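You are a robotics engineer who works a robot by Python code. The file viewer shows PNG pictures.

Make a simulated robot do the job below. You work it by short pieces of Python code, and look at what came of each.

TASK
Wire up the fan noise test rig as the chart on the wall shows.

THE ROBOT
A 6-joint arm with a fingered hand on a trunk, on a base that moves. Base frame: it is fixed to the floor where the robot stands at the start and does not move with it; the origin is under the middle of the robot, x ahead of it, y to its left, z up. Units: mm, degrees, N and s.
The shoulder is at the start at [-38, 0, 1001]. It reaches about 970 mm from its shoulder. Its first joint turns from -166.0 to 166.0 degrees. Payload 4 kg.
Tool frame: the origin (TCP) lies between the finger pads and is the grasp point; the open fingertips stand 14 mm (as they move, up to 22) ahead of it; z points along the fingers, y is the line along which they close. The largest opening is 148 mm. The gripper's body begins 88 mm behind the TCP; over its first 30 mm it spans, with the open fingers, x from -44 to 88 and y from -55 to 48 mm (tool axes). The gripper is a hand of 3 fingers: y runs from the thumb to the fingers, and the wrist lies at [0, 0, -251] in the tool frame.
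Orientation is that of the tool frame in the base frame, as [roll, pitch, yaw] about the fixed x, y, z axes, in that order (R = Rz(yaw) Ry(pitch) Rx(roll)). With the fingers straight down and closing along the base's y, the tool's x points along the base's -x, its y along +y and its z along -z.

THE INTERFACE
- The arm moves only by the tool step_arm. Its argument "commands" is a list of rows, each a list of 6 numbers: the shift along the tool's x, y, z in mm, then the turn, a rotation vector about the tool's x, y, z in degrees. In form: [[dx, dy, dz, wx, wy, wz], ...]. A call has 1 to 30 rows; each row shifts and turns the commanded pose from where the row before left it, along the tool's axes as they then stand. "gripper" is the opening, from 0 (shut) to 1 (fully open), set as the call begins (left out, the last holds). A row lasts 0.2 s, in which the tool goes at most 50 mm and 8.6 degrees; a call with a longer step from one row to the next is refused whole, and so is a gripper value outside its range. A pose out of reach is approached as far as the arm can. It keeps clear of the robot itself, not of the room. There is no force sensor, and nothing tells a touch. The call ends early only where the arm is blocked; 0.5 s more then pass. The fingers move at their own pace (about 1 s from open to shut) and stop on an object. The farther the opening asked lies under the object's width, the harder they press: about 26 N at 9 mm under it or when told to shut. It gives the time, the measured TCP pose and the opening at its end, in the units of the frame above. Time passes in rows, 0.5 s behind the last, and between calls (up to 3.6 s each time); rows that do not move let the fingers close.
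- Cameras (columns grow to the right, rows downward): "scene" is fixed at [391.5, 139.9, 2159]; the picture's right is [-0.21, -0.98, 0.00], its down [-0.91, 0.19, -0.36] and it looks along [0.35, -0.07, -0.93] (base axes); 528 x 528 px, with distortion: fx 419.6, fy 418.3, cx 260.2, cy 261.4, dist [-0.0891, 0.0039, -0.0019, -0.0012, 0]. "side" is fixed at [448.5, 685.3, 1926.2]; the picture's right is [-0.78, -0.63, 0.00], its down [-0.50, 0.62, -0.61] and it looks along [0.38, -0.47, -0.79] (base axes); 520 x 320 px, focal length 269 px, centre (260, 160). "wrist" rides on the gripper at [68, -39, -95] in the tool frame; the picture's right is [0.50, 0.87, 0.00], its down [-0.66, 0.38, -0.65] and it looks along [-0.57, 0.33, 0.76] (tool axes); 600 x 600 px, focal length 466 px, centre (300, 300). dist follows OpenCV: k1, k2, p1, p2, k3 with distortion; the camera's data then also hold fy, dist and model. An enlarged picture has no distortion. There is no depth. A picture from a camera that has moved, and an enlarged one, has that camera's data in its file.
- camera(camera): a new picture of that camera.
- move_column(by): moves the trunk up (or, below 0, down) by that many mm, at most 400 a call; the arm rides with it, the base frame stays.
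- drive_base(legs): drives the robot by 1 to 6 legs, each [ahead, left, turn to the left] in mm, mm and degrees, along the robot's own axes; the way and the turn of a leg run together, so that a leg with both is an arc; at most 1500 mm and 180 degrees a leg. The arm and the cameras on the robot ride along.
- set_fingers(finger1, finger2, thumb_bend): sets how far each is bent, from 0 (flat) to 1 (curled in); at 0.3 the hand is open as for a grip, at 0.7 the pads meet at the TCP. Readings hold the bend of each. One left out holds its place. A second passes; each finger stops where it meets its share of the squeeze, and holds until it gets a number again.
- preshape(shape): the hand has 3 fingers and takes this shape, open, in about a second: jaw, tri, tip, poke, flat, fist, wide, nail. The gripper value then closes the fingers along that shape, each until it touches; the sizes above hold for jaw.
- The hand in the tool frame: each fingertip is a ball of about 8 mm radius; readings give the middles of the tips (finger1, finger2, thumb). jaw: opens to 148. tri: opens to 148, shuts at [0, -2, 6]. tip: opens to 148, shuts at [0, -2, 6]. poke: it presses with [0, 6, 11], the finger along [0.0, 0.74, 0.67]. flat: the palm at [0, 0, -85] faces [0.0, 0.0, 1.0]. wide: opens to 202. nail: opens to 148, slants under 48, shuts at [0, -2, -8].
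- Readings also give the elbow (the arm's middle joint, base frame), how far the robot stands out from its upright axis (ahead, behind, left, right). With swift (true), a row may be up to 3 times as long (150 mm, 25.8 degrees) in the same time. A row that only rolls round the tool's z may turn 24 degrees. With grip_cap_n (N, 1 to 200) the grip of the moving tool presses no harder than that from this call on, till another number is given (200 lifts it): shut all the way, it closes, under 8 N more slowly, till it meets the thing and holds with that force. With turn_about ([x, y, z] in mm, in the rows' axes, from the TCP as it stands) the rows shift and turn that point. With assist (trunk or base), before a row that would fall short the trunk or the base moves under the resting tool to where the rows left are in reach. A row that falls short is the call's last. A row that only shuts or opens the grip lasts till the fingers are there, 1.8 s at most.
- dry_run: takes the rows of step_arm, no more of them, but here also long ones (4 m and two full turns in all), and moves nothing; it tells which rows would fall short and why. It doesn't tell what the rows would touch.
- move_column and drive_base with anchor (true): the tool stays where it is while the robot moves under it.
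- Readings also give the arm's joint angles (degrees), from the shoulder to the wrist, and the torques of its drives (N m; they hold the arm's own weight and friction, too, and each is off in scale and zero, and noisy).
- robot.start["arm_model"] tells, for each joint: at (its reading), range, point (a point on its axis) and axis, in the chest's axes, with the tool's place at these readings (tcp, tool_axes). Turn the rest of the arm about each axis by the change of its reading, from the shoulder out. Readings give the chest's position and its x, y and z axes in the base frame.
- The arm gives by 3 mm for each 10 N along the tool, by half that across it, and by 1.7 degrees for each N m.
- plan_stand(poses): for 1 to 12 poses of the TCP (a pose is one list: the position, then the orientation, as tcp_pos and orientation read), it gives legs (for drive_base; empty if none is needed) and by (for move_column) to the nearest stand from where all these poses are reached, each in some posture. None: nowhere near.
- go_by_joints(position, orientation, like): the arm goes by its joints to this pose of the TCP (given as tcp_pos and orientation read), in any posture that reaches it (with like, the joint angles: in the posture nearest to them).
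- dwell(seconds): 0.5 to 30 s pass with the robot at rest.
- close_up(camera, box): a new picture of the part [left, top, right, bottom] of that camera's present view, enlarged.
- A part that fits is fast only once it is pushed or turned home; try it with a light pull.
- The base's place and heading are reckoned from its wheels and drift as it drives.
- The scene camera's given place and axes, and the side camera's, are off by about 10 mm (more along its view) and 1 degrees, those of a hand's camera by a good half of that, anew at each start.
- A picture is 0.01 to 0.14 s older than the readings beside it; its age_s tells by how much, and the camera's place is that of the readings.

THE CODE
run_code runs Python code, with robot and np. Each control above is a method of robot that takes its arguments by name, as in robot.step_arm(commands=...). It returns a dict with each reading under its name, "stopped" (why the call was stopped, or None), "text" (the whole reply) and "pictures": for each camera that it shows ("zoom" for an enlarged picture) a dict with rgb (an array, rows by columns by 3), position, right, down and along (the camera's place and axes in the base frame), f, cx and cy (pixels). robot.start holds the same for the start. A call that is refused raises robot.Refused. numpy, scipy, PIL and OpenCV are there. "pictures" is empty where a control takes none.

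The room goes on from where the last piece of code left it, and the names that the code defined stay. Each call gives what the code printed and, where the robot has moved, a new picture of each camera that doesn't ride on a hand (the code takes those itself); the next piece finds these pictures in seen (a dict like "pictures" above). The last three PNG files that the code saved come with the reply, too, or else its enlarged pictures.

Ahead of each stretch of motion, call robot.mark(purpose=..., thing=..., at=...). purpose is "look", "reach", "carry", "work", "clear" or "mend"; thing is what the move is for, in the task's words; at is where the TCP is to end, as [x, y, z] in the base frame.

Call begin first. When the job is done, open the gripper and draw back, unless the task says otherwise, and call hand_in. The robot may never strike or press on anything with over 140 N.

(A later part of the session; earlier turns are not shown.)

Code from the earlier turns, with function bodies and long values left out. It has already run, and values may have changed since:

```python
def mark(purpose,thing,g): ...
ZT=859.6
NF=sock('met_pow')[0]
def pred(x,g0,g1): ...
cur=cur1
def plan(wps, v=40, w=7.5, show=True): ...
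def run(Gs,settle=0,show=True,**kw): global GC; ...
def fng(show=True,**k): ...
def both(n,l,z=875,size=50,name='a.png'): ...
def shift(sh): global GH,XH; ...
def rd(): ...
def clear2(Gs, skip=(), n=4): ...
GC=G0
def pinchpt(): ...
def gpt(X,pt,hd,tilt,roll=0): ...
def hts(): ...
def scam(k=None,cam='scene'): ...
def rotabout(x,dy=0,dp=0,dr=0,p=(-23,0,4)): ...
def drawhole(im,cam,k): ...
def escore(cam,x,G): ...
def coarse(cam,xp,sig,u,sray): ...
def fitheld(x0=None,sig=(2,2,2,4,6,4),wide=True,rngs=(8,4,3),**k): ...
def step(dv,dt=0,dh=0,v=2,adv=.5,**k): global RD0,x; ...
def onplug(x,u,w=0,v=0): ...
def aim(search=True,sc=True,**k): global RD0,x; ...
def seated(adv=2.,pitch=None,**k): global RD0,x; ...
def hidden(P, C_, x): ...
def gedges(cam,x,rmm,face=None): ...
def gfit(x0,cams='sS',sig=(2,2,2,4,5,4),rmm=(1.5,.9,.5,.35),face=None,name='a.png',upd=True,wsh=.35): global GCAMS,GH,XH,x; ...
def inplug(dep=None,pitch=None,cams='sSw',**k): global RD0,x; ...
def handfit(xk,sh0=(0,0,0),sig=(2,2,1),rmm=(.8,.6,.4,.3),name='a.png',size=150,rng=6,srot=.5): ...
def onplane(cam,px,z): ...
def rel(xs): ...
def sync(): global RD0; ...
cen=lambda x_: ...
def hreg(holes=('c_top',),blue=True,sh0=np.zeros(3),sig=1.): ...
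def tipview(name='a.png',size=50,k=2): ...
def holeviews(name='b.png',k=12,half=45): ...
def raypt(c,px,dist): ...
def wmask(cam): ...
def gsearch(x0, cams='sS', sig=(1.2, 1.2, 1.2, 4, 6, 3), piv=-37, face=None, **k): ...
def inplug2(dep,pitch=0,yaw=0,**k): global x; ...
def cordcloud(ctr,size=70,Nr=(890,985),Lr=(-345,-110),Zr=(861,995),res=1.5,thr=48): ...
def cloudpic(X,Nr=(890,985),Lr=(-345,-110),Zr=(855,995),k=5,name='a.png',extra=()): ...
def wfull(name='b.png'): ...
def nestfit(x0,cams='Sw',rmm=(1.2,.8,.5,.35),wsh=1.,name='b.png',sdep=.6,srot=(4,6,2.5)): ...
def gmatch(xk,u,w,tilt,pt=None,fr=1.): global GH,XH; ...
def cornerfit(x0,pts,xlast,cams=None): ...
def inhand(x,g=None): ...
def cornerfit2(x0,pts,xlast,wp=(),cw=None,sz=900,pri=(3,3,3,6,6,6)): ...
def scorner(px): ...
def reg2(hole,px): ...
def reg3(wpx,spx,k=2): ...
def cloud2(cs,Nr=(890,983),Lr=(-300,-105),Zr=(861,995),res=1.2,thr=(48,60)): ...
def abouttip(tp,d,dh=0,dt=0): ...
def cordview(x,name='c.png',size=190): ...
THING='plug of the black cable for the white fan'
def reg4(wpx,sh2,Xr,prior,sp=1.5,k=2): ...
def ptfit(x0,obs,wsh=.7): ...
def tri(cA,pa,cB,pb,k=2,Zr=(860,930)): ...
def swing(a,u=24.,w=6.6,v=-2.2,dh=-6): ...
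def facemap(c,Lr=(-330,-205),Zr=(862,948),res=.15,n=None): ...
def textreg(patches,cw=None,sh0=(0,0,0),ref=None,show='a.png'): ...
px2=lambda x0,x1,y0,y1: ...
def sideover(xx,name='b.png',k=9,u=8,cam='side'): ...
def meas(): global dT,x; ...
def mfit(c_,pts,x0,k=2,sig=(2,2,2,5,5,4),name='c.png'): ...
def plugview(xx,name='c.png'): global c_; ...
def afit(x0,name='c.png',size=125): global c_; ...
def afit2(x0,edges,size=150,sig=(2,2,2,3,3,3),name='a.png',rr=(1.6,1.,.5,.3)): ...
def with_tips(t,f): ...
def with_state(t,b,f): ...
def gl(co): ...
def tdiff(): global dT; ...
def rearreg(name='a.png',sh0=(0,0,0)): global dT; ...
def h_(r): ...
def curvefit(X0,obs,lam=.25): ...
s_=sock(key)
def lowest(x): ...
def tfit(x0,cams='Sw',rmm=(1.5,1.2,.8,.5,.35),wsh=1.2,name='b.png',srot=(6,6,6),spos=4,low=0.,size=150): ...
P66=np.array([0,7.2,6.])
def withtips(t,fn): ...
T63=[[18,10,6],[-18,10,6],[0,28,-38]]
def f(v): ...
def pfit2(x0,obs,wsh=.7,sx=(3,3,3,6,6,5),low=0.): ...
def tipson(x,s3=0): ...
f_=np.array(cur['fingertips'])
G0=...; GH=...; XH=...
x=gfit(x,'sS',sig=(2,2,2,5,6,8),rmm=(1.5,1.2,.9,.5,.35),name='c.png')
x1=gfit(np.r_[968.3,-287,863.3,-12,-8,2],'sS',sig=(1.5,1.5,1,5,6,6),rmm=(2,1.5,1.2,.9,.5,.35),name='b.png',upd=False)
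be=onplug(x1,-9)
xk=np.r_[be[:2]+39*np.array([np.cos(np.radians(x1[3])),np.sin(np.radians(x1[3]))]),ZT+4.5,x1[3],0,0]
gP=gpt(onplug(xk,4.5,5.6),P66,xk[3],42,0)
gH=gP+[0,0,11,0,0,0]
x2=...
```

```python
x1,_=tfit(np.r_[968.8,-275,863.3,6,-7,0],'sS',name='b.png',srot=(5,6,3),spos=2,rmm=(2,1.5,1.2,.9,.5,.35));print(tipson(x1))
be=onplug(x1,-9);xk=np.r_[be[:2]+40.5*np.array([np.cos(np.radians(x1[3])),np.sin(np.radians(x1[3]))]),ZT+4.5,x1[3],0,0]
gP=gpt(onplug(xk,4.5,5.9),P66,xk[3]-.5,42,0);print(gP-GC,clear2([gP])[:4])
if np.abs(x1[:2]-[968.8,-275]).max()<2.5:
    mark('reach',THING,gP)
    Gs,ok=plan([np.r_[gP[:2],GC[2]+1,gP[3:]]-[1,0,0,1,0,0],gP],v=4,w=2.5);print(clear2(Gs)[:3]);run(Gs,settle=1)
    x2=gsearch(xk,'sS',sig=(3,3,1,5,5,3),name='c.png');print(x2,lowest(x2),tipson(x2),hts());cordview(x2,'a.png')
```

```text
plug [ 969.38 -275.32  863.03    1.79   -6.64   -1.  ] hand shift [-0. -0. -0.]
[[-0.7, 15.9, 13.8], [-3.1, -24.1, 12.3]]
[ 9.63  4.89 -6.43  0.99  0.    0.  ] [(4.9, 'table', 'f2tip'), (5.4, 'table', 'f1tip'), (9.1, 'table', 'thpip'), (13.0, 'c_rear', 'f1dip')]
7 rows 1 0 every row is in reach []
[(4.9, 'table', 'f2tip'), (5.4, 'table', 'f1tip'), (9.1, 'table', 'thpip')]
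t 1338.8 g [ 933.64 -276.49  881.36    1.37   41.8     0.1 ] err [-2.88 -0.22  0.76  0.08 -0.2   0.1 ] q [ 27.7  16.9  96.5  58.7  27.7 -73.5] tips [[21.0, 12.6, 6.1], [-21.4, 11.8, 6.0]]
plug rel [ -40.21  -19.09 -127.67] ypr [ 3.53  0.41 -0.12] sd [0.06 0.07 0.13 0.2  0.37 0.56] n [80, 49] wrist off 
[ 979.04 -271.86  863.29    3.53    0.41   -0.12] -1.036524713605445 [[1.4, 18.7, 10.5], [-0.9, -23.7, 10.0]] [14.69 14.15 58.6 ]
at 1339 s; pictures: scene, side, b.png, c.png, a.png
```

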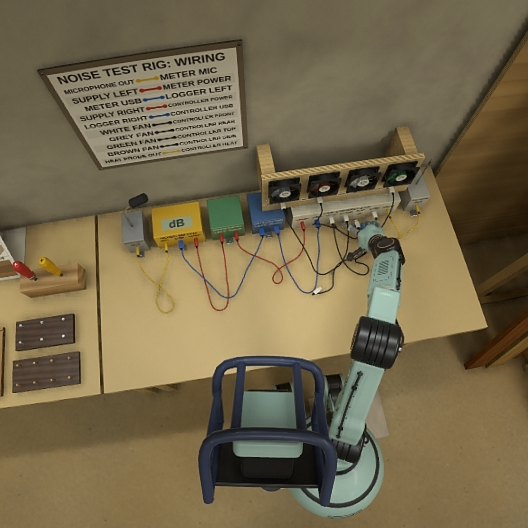

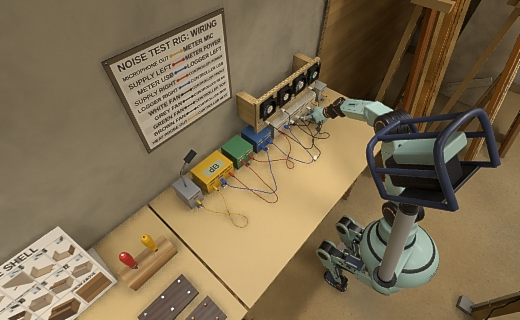

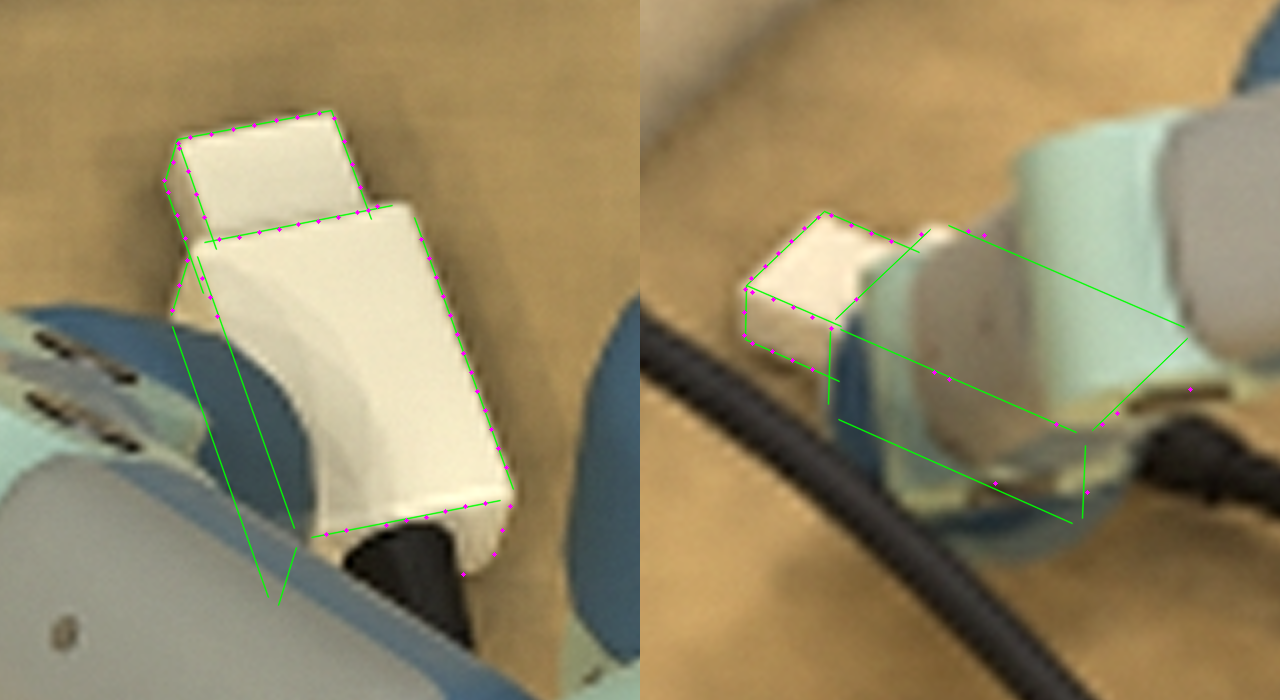

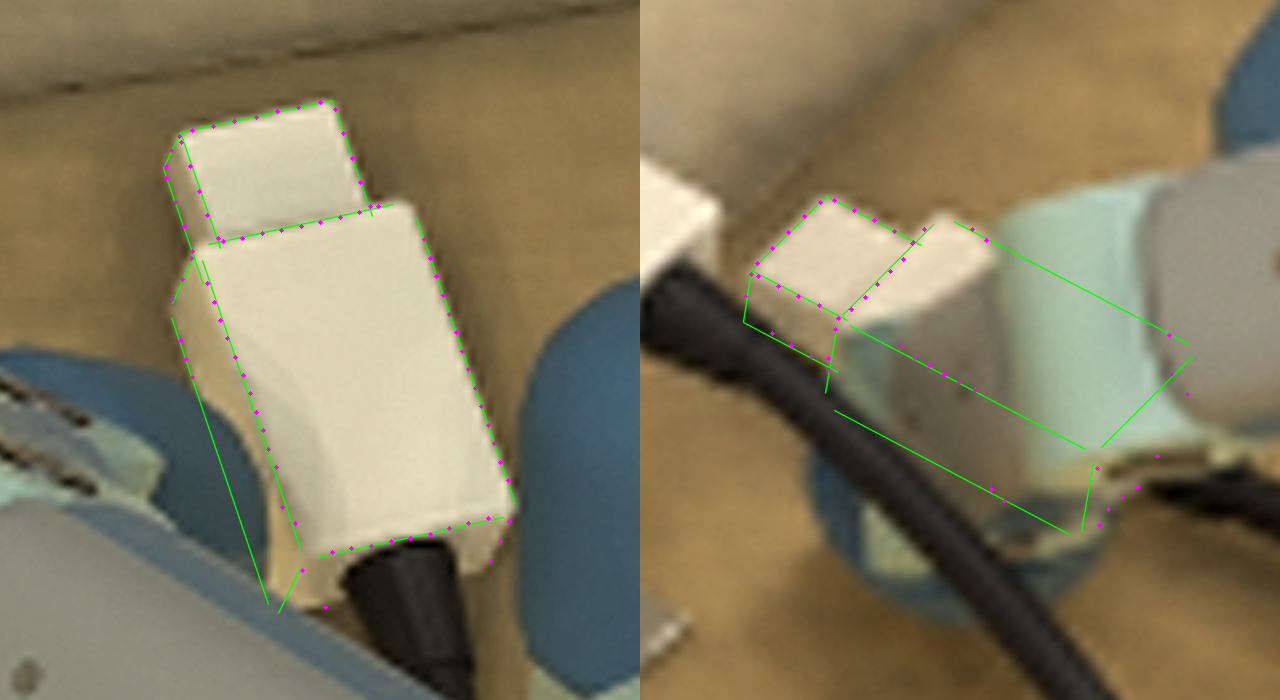

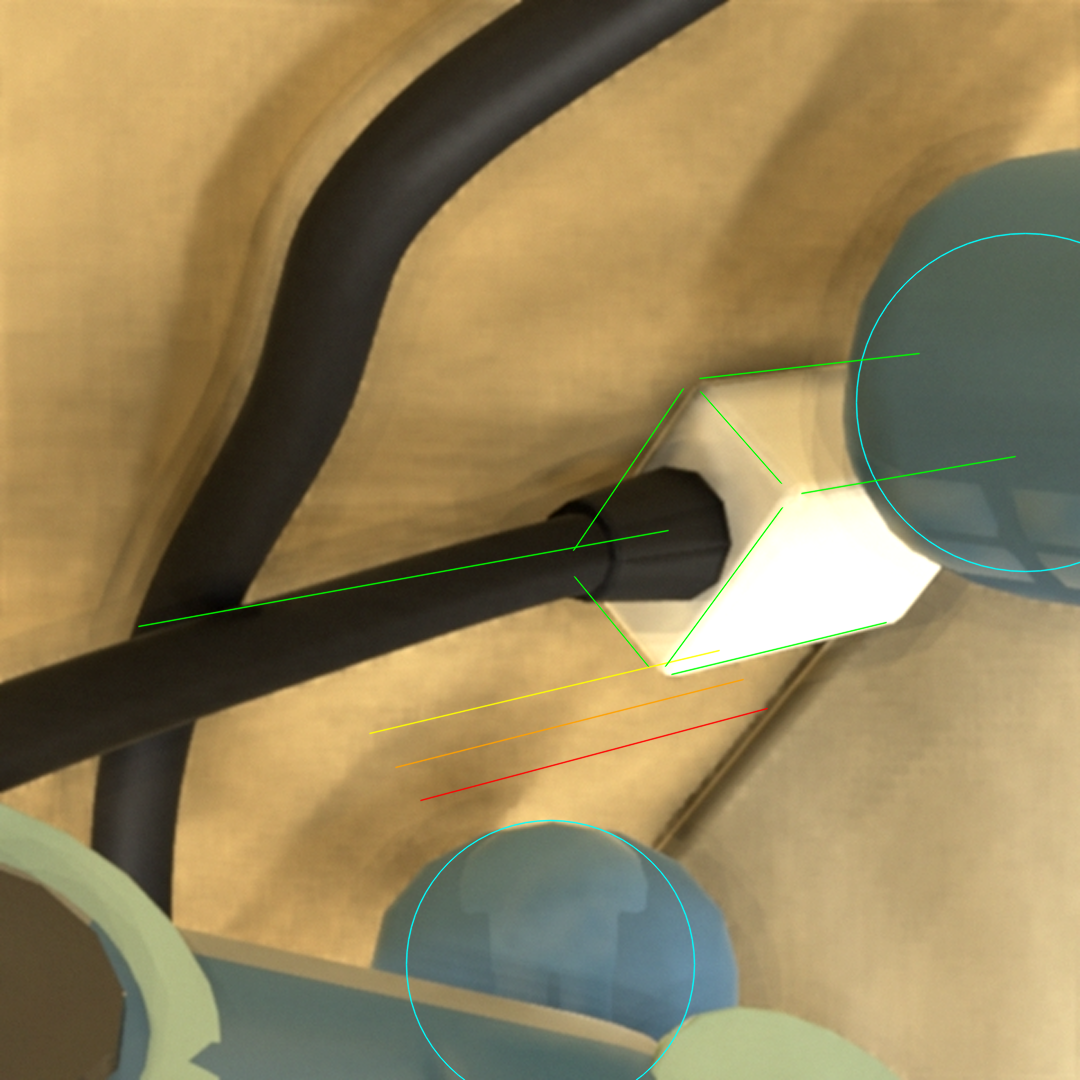

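```python
xk=np.r_[NF-.4,-271.9,ZT+4.5,3.5,0,0];T64=[[16.3,9.3,6],[-16.3,9.3,6],[0,28,-38]]
for hd,v_ in ((3.5,0),(7,0),(7,-1.5),(10,-1.5)):
    g=gpt(onplug(xk,3.8,5.9,v_),P66,hd,42,0);print(hd,v_,g-GC,withtips(T64,lambda:clear2([g]))[:4])
gP=gpt(onplug(xk,3.8,5.9,-1),P66,7,42,0);cl=withtips(T64,lambda:clear2([gP]));cl=[c for c in cl if c[1]!='table']
if cl[0][0]>2.5:
    fng(a=.632,b=.632);mark('reach',THING,gP)
    Gs,ok=plan([gP],v=4,w=2);run(Gs,settle=1)
    x2,_=tfit(xk,'sS',name='c.png',srot=(6,5,2),spos=2,rmm=(2.5,2,1.5,1.2,.9,.5,.35));print(tipson(x2),hts(),cur['joint torques']);cordview(x2,'a.png');both(*onplug(xk,-5,15),32,'b.png')
```

```text
3.5 0 [12.23  2.22  0.    2.21  0.    0.  ] [(3.3, 'table', 'f1tip'), (3.3, 'table', 'f2tip'), (6.8, 'c_rear', 'f1dippip'), (7.7, 'c_side', 'f2dippip')]
7 0 [12.28  1.66  0.    5.71  0.    0.  ] [(3.3, 'table', 'f1tip'), (3.3, 'table', 'f2tip'), (5.4, 'c_side', 'f2dippip'), (8.8, 'c_rear', 'f1dippip')]
7 -1.5 [12.37  0.16  0.    5.71  0.    0.  ] [(3.3, 'table', 'f1tip'), (3.3, 'table', 'f2tip'), (4.5, 'c_side', 'f2dippip'), (9.1, 'table', 'thpip')]
10 -1.5 [12.44 -0.31  0.    8.71  0.    0.  ] [(2.6, 'c_side', 'f2dippip'), (3.3, 'table', 'f1tip'), (3.3, 'table', 'f2tip'), (9.1, 'table', 'thpip')]
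t 1339.8 bend [0.63, 0.63, 1.0] [[18.1, 11.6, 6.6], [-18.3, 10.5, 5.7], [-0.1, 29.1, -38.1]] w 35.6
5 rows 1 0 every row is in reach []
t 1341.1 g [ 944.82 -276.75  882.46    6.97   41.5    -0.  ] err [-4.03 -1.14  1.86 -0.03 -0.5  -0.  ] q [ 28.5  19.5  92.1  57.9  32.8 -76.8] tips [[17.6, 9.7, 5.8], [-18.3, 10.5, 5.7]]
plug [ 983.75 -269.49  865.31   10.61    0.91    4.35] hand shift [-0. -0. -0.]
[[6.6, 17.8, 5.6], [4.9, -17.9, 8.9]] [13.98 14.59 58.21] [3.32, -19.09, 0.26, -7.26, 0.53, -0.18, 0.08]
at 1341 s; pictures: scene, side, c.png, a.png, b.png
```

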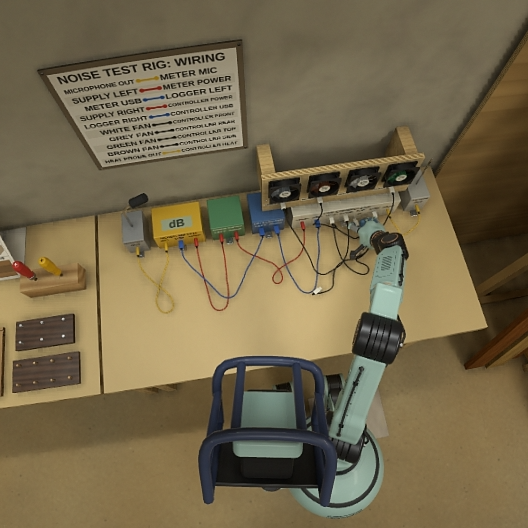

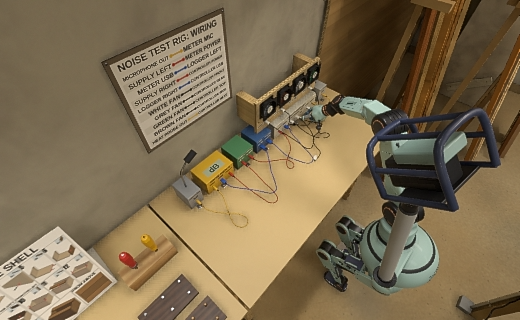

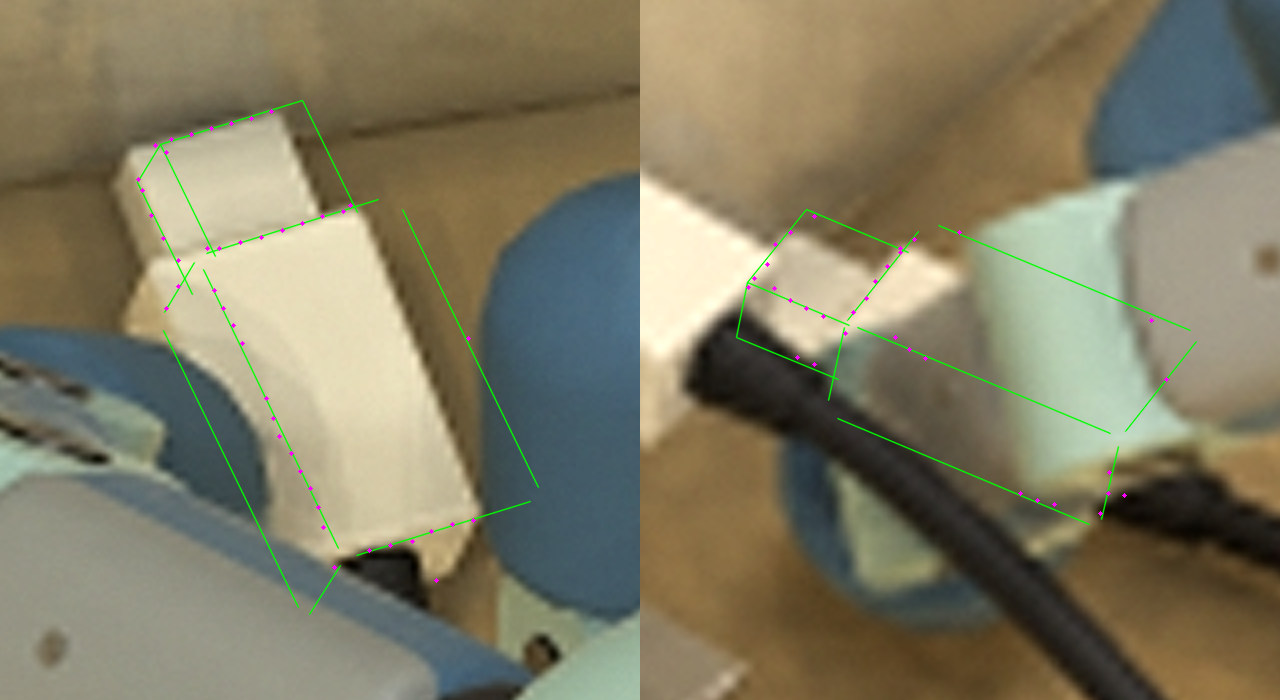

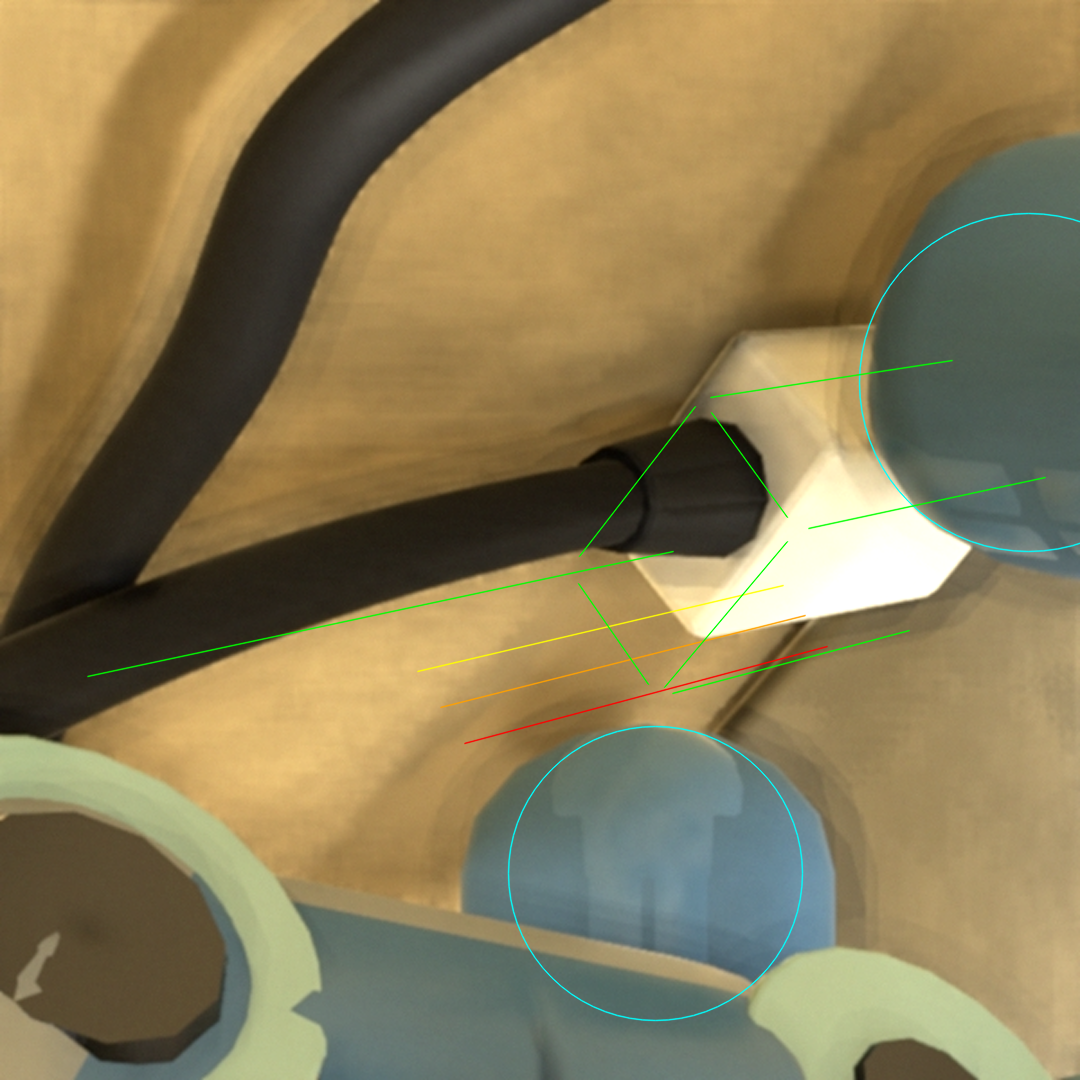

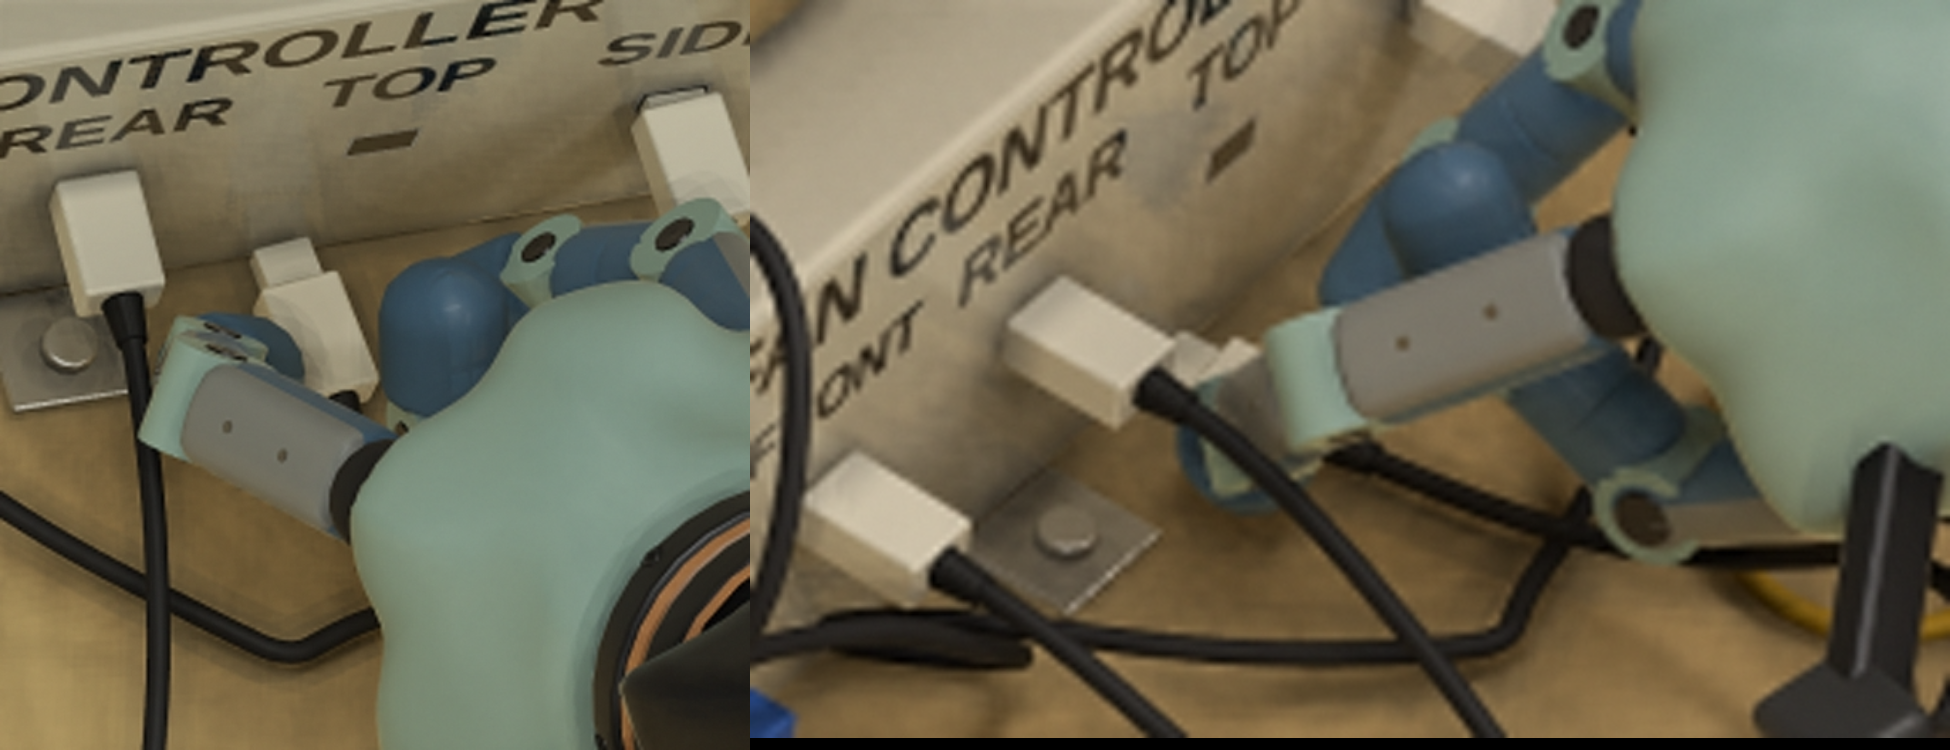

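```python
x2,_=tfit(np.r_[983.6,-267.6,ZT+4.5,9.5,0,0],'s',name='c.png',srot=(4,1,1),spos=2,rmm=(1.2,.9,.5,.35))
s3=handfit(x2,sig=(1.2,1.2,1.2),name='b.png',rng=3,srot=1);print(tipson(x2,s3))
shift(s3);xk=np.r_[x2[:2],ZT+4.5,x2[3],0,0]
gP=gpt(onplug(xk,3.6,5.4),P66,7.5,42,0);print(gP-GC,clear2([gP])[:5])
if np.abs((gP-GC)[:3]).max()<4.5:
    Gs,ok=plan([gP],v=3,w=2);run(Gs,settle=0);print(hts(),cur['joint torques'])
    fng(a=.7,b=.7);print(hts(),cur['joint torques'])
    x=gfit(xk+[-1,0,0,-1,0,0],'sw',sig=(1.5,1.5,.6,4,3,3),rmm=(1.5,1.2,.9,.5,.35),wsh=.8,name='a.png');print(x,tipson(x))
```

```text
plug [ 983.95 -268.27  864.25    5.68    0.18   -0.48] hand shift [-0. -0. -0.]
hand shift [-0. -0. -0.] rot [0. 0. 0.] ray [ 0.86 -0.35 -0.36] n 29
[[4.8, 13.9, 7.8], [6.2, -21.9, 8.1]]
[-0.24  3.54 -0.5   0.5   0.    0.  ] [(3.2, 'table', 'f1tip'), (3.8, 'table', 'f2tip'), (5.0, 'c_side', 'f2dippip'), (7.4, 'c_rear', 'f1dip')]
2 rows 1 0 every row is in reach []
t 1341.8 g [ 945.37 -274.18  880.16    7.37   42.1    -0.2 ] err [-3.24 -2.11  0.06 -0.13  0.1  -0.2 ] q [ 28.4  19.4  92.7  59.4  32.6 -78.5] tips [[17.4, 11.2, 6.2], [-18.3, 10.5, 5.7]]
[12.45 12.47 55.86] [2.99, -18.89, 0.57, -6.78, 0.47, 0.08, 0.05]
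t 1343.0 bend [0.65, 0.65, 1.0] [[12.9, 5.7, 8.7], [-12.9, 6.3, 8.6], [0.0, 28.8, -38.0]] w 39.2
[10.72 11.33 60.9 ] [2.99, -16.6, 0.38, -4.65, 0.1, 0.03, 0.03]
plug rel [ -34.32  -16.16 -129.44] ypr [5.93 1.19 1.69] sd [0.88 0.62 1.93 0.29 0.31 0.68] n [54, 24] wrist off [ 3.47 -1.27 -1.61]
[ 984.93 -268.93  861.52    5.93    1.19    1.69] [[3.1, 14.0, 5.1], [4.2, -11.8, 6.3]]
at 1343 s; pictures: scene, side, c.png, b.png, a.png
```

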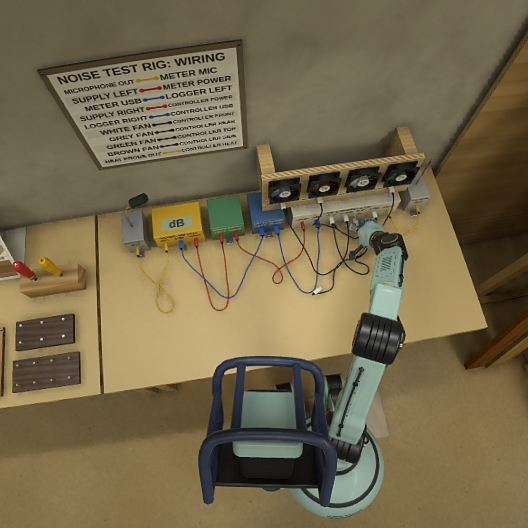

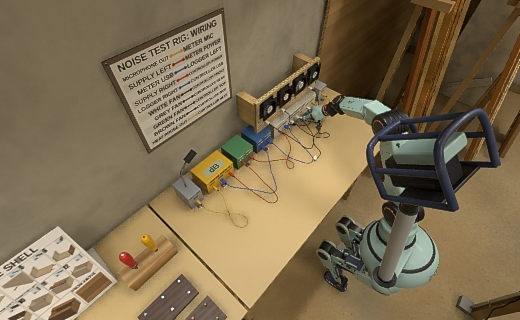

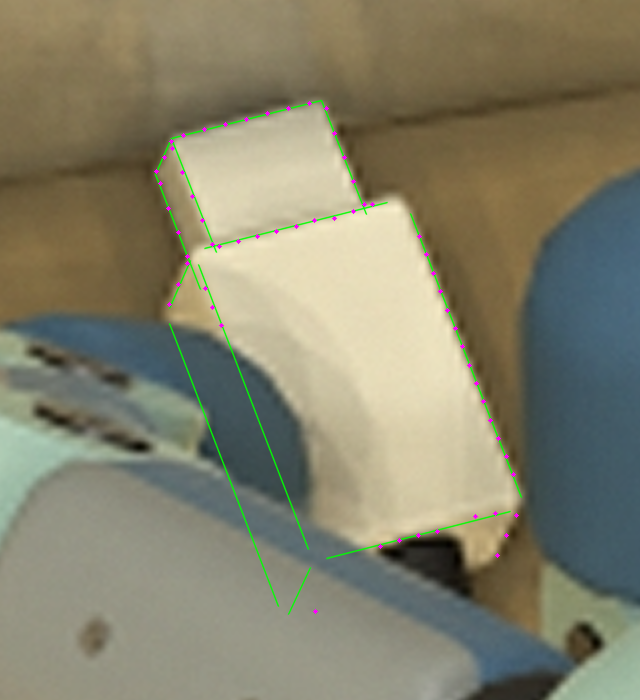

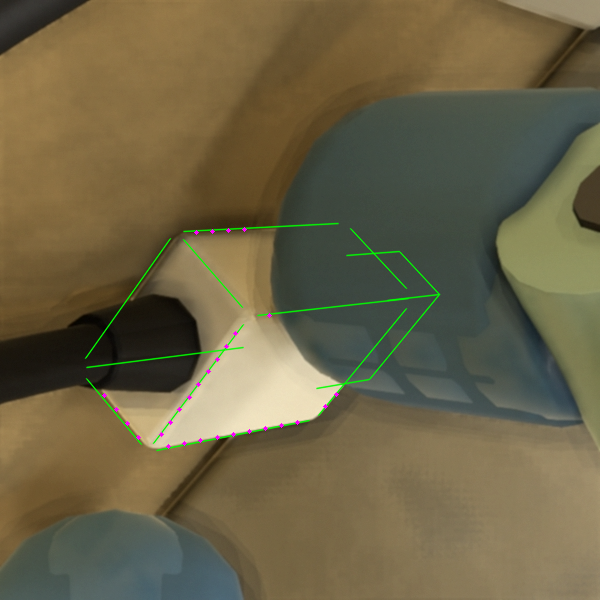

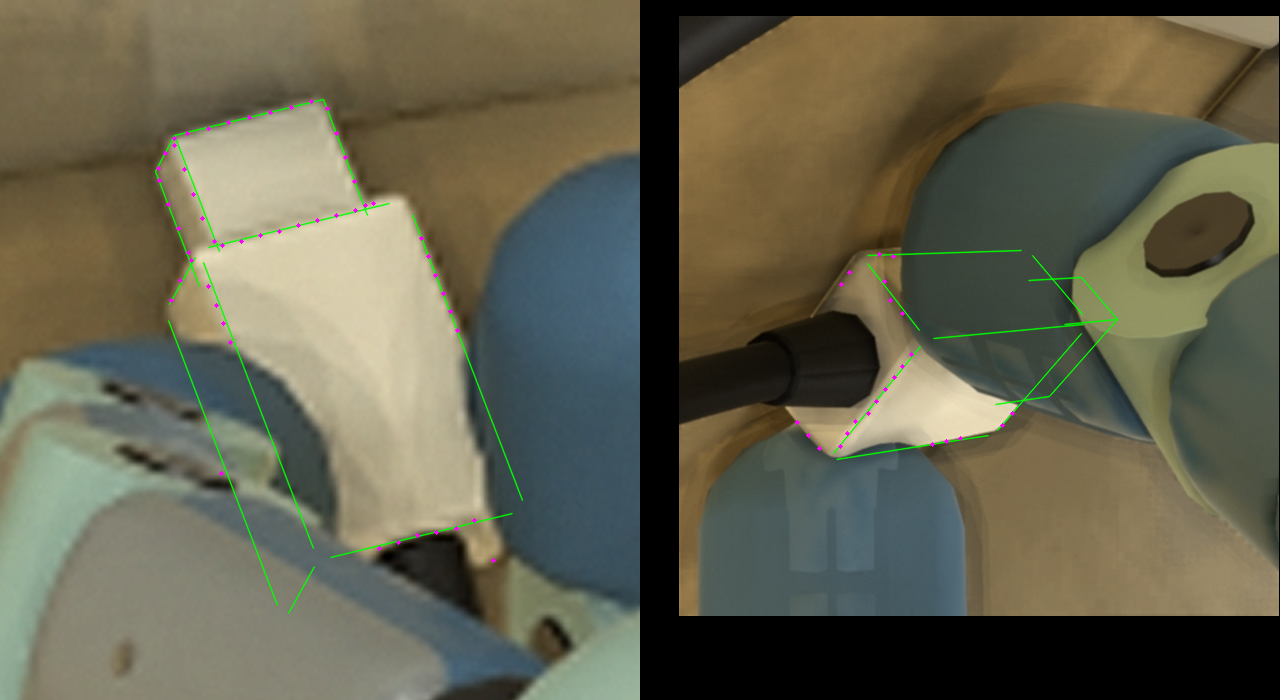

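```python
xw0=gfit(np.r_[983.8,-268.4,ZT+4.3,6,0,0],'w',sig=(1,1,1,3,3,3),rmm=(1.5,1.2,.9,.5,.35),wsh=.01,name='c.png');print(tipson(xw0))
pp=pinchpt();mark('carry',THING,gpt(s_+[-30,0,5],pp,0,45));G0=GC.copy()
run(np.array([G0+np.array(d_,float) for d_ in ([-.2,0,1,0,0,0],[-.6,0,2.2,0,0,0],[-1.5,0,4,0,0,0],[-4,-1,8,0,0,0],[-8,-2.5,15,-1,0,0],[-12,-4,24,-2.5,0,0],[-14,-5,32,-4,0,0])]),settle=2);print(cur['bend'],cur['fingertips'])
x=gfit(pred(XH,GH,GC)+[0,0,-1.5,0,-2,0],'w',sig=(1.5,1.5,1.5,4,6,4),rmm=(2,1.5,1.2,.9,.5,.35),wsh=.01,name='a.png');print(x,tipson(x));both(*onplug(x,5),30,'b.png')
```

```text
plug rel [ -35.35  -15.11 -127.71] ypr [ 5.68 -0.64 -0.63] sd [0.88 1.18 0.77 2.79 2.73 2.24] n [4] wrist off [ 0.  0. -0.]
[[3.9, 12.5, 3.1], [5.0, -13.3, 3.3]]
t 1345.3 g [ 931.84 -278.93  913.46    3.47   41.9    -0.2 ] err [-2.76 -1.85  1.36 -0.03 -0.1  -0.2 ] q [ 28.9  15.1  94.   53.9  32.2 -69.8] tips [[8.0, 3.6, 7.5], [-6.5, 4.7, 6.6]]
[0.69, 0.7, 1.0] [[8.0, 3.6, 7.5], [-6.5, 4.7, 6.6], [-0.6, 27.0, -41.5]]
plug rel [-49.01 -25.34 -94.55] ypr [-6.78  1.14 -6.49] sd [1.4  0.66 0.68 1.73 6.27 4.98] n [4] wrist off [ 0. -0.  0.]
[ 970.25 -278.11  896.41   -6.78    1.14   -6.49] [[0.5, 5.7, 2.8], [3.3, -8.5, 2.6]]
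at 1345 s; pictures: scene, side, c.png, a.png, b.png
```

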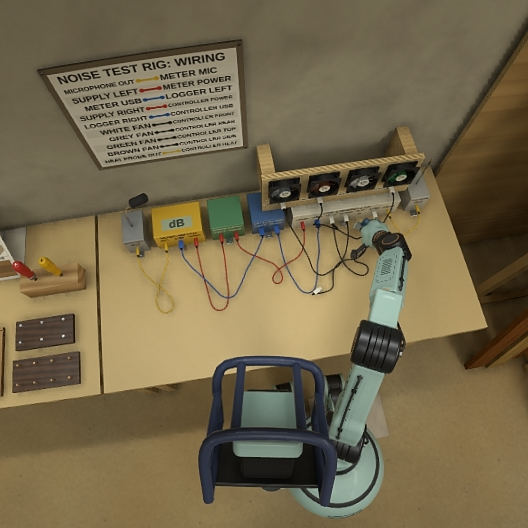

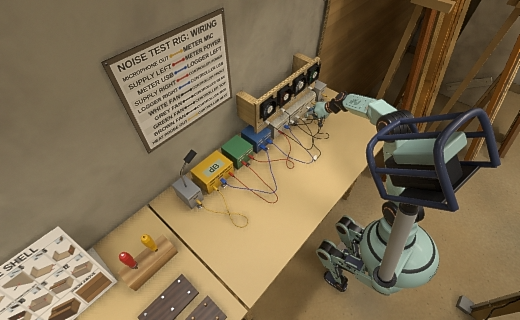

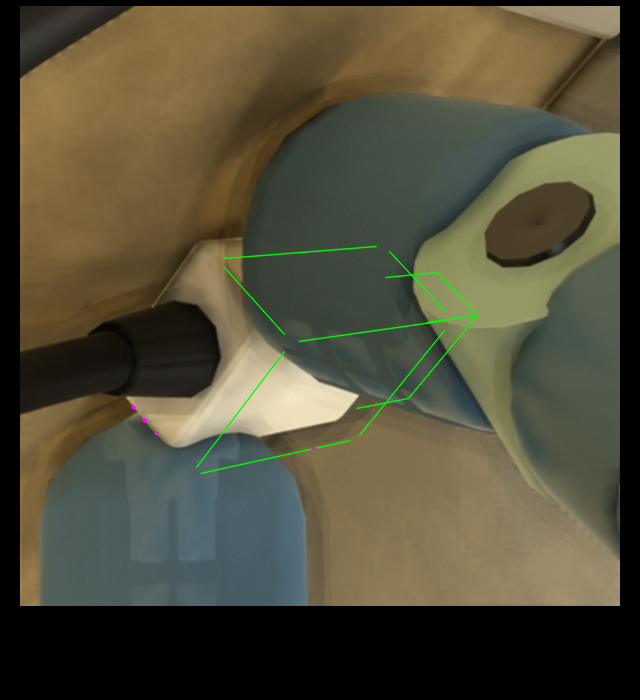

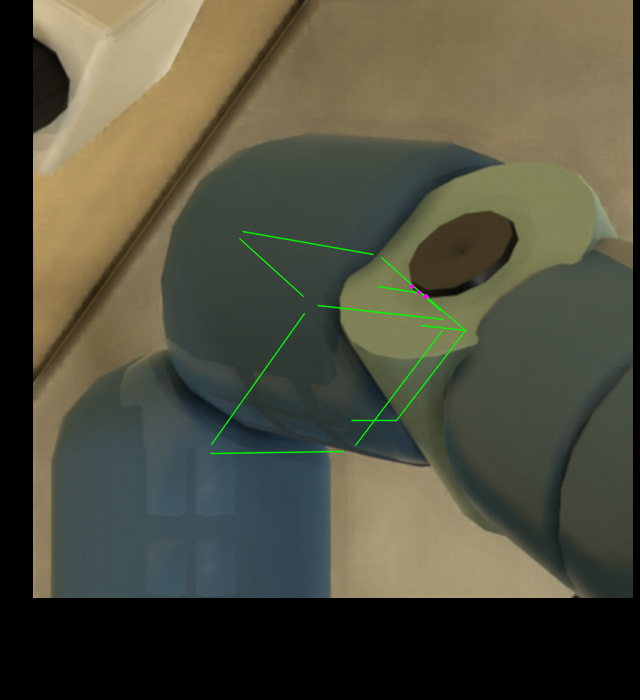

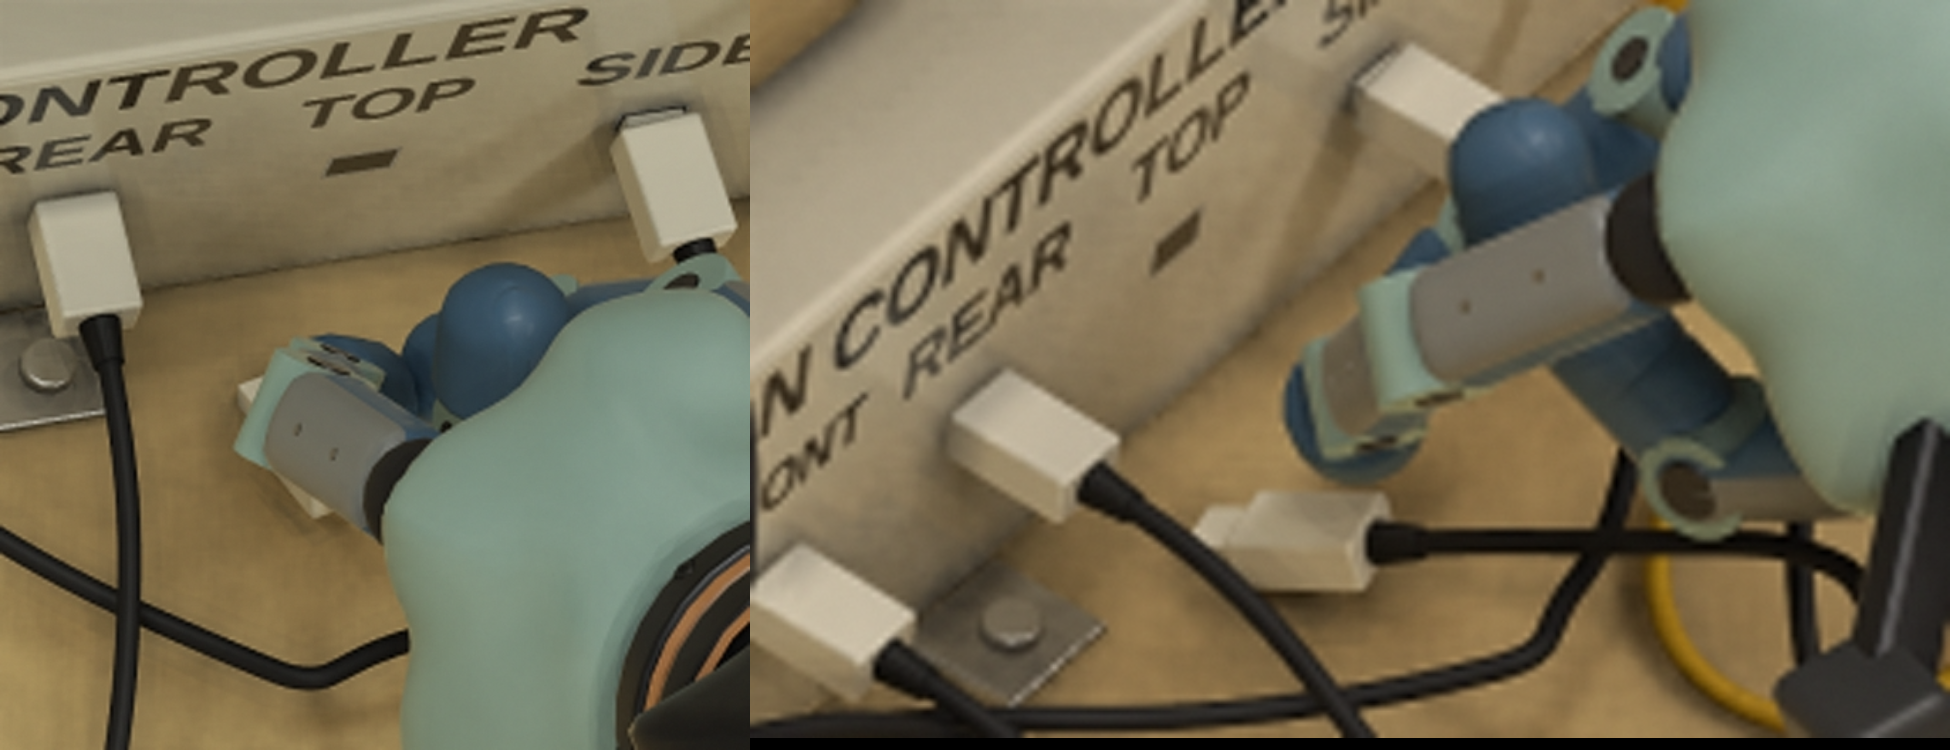

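```python
x0=np.r_[969,-267,862,8,-27,0]
x1=gsearch(x0,'S',sig=(3,4,.3,6,5,3),name='c.png');x1[2]-=lowest(x1);x1,_=tfit(x1,'Ss',name='c.png',srot=(4,4,2),spos=2)
xk=x1.copy();xk[5]=0
gP=gpt(onplug(xk,4.5,0),P66,xk[3],44+xk[4],0);gH=gP+[-1,0,19,0,0,0];print(gP,withtips(T63,lambda:(clear2([gP])[:4],clear2([gH])[:2])))
if np.abs(x1[:2]-x0[:2]).max()<7 and x1[4]<-18:
    mark('mend',THING,gP);fng(a=.625,b=.625)
    Gs,ok=plan([np.r_[(GC[:2]+gH[:2])/2,max(GC[2],gH[2])+3,gH[3],(GC[4]+gH[4])/2-2,0],gH],v=6,w=4.5);print(clear2(Gs)[:3]);run(Gs,settle=1)
    x2,_=tfit(x1,'S',name='c.png',srot=(4,4,2),spos=2,rmm=(2.5,2,1.5,1.2,.9,.5,.35));s3=handfit(x2,sig=(1.2,1.2,1.2),name='b.png',rng=4,srot=1.5);print(tipson(x2,s3));wfull('a.png')
```

```text
plug rel [ -53.65   -9.22 -129.19] ypr [ 10.67 -26.29  -1.31] sd [0.71 1.23 1.32 0.94 0.63 0.69] n [49] wrist off 
plug [ 964.77 -263.11  861.87    8.04  -27.32   -3.25] hand shift [-0. -0. -0.]
[ 938.64 -266.8   887.07    8.04   16.68    0.  ] ([(5.9, 'table', 'f1tip'), (5.9, 'table', 'f2tip'), (10.9, 'c_side', 'f2dippip'), (11.2, 'c_rear', 'f1dippip')], [(12.6, 'c_rear', 'f1tipdip'), (20.6, 'c_side', 'f2dippip')])
t 1346.6 bend [0.62, 0.62, 1.0] [[18.9, 11.0, 6.3], [-18.8, 10.6, 6.0], [0.1, 27.7, -42.5]] w 39.3
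8 rows 1 0 every row is in reach []
[(11.6, 'c_rear', 'f1tipdip'), (19.7, 'c_side', 'f2tipdip'), (20.7, 'device', 'f2pip')]
t 1348.5 g [ 935.08 -267.84  908.22    8.07   16.7    -0.1 ] err [-2.56 -1.04  2.15  0.03  0.02 -0.1 ] q [ 23.9  25.1  67.9  15.7  61.2 -36.8] tips [[18.9, 11.0, 6.3], [-20.6, 11.0, 5.7]]
plug [ 962.82 -264.21  862.07    9.43  -26.98   -3.35] hand shift [-0. -0. -0.]
hand shift [-1.79  1.33  1.17] rot [1.48 1.74 2.58] ray [ 0.6  -0.37 -0.71] n 57
[[-1.6, 20.7, 21.6], [-2.8, -18.8, 19.3]]
at 1349 s; pictures: scene, side, c.png, b.png, a.png
```

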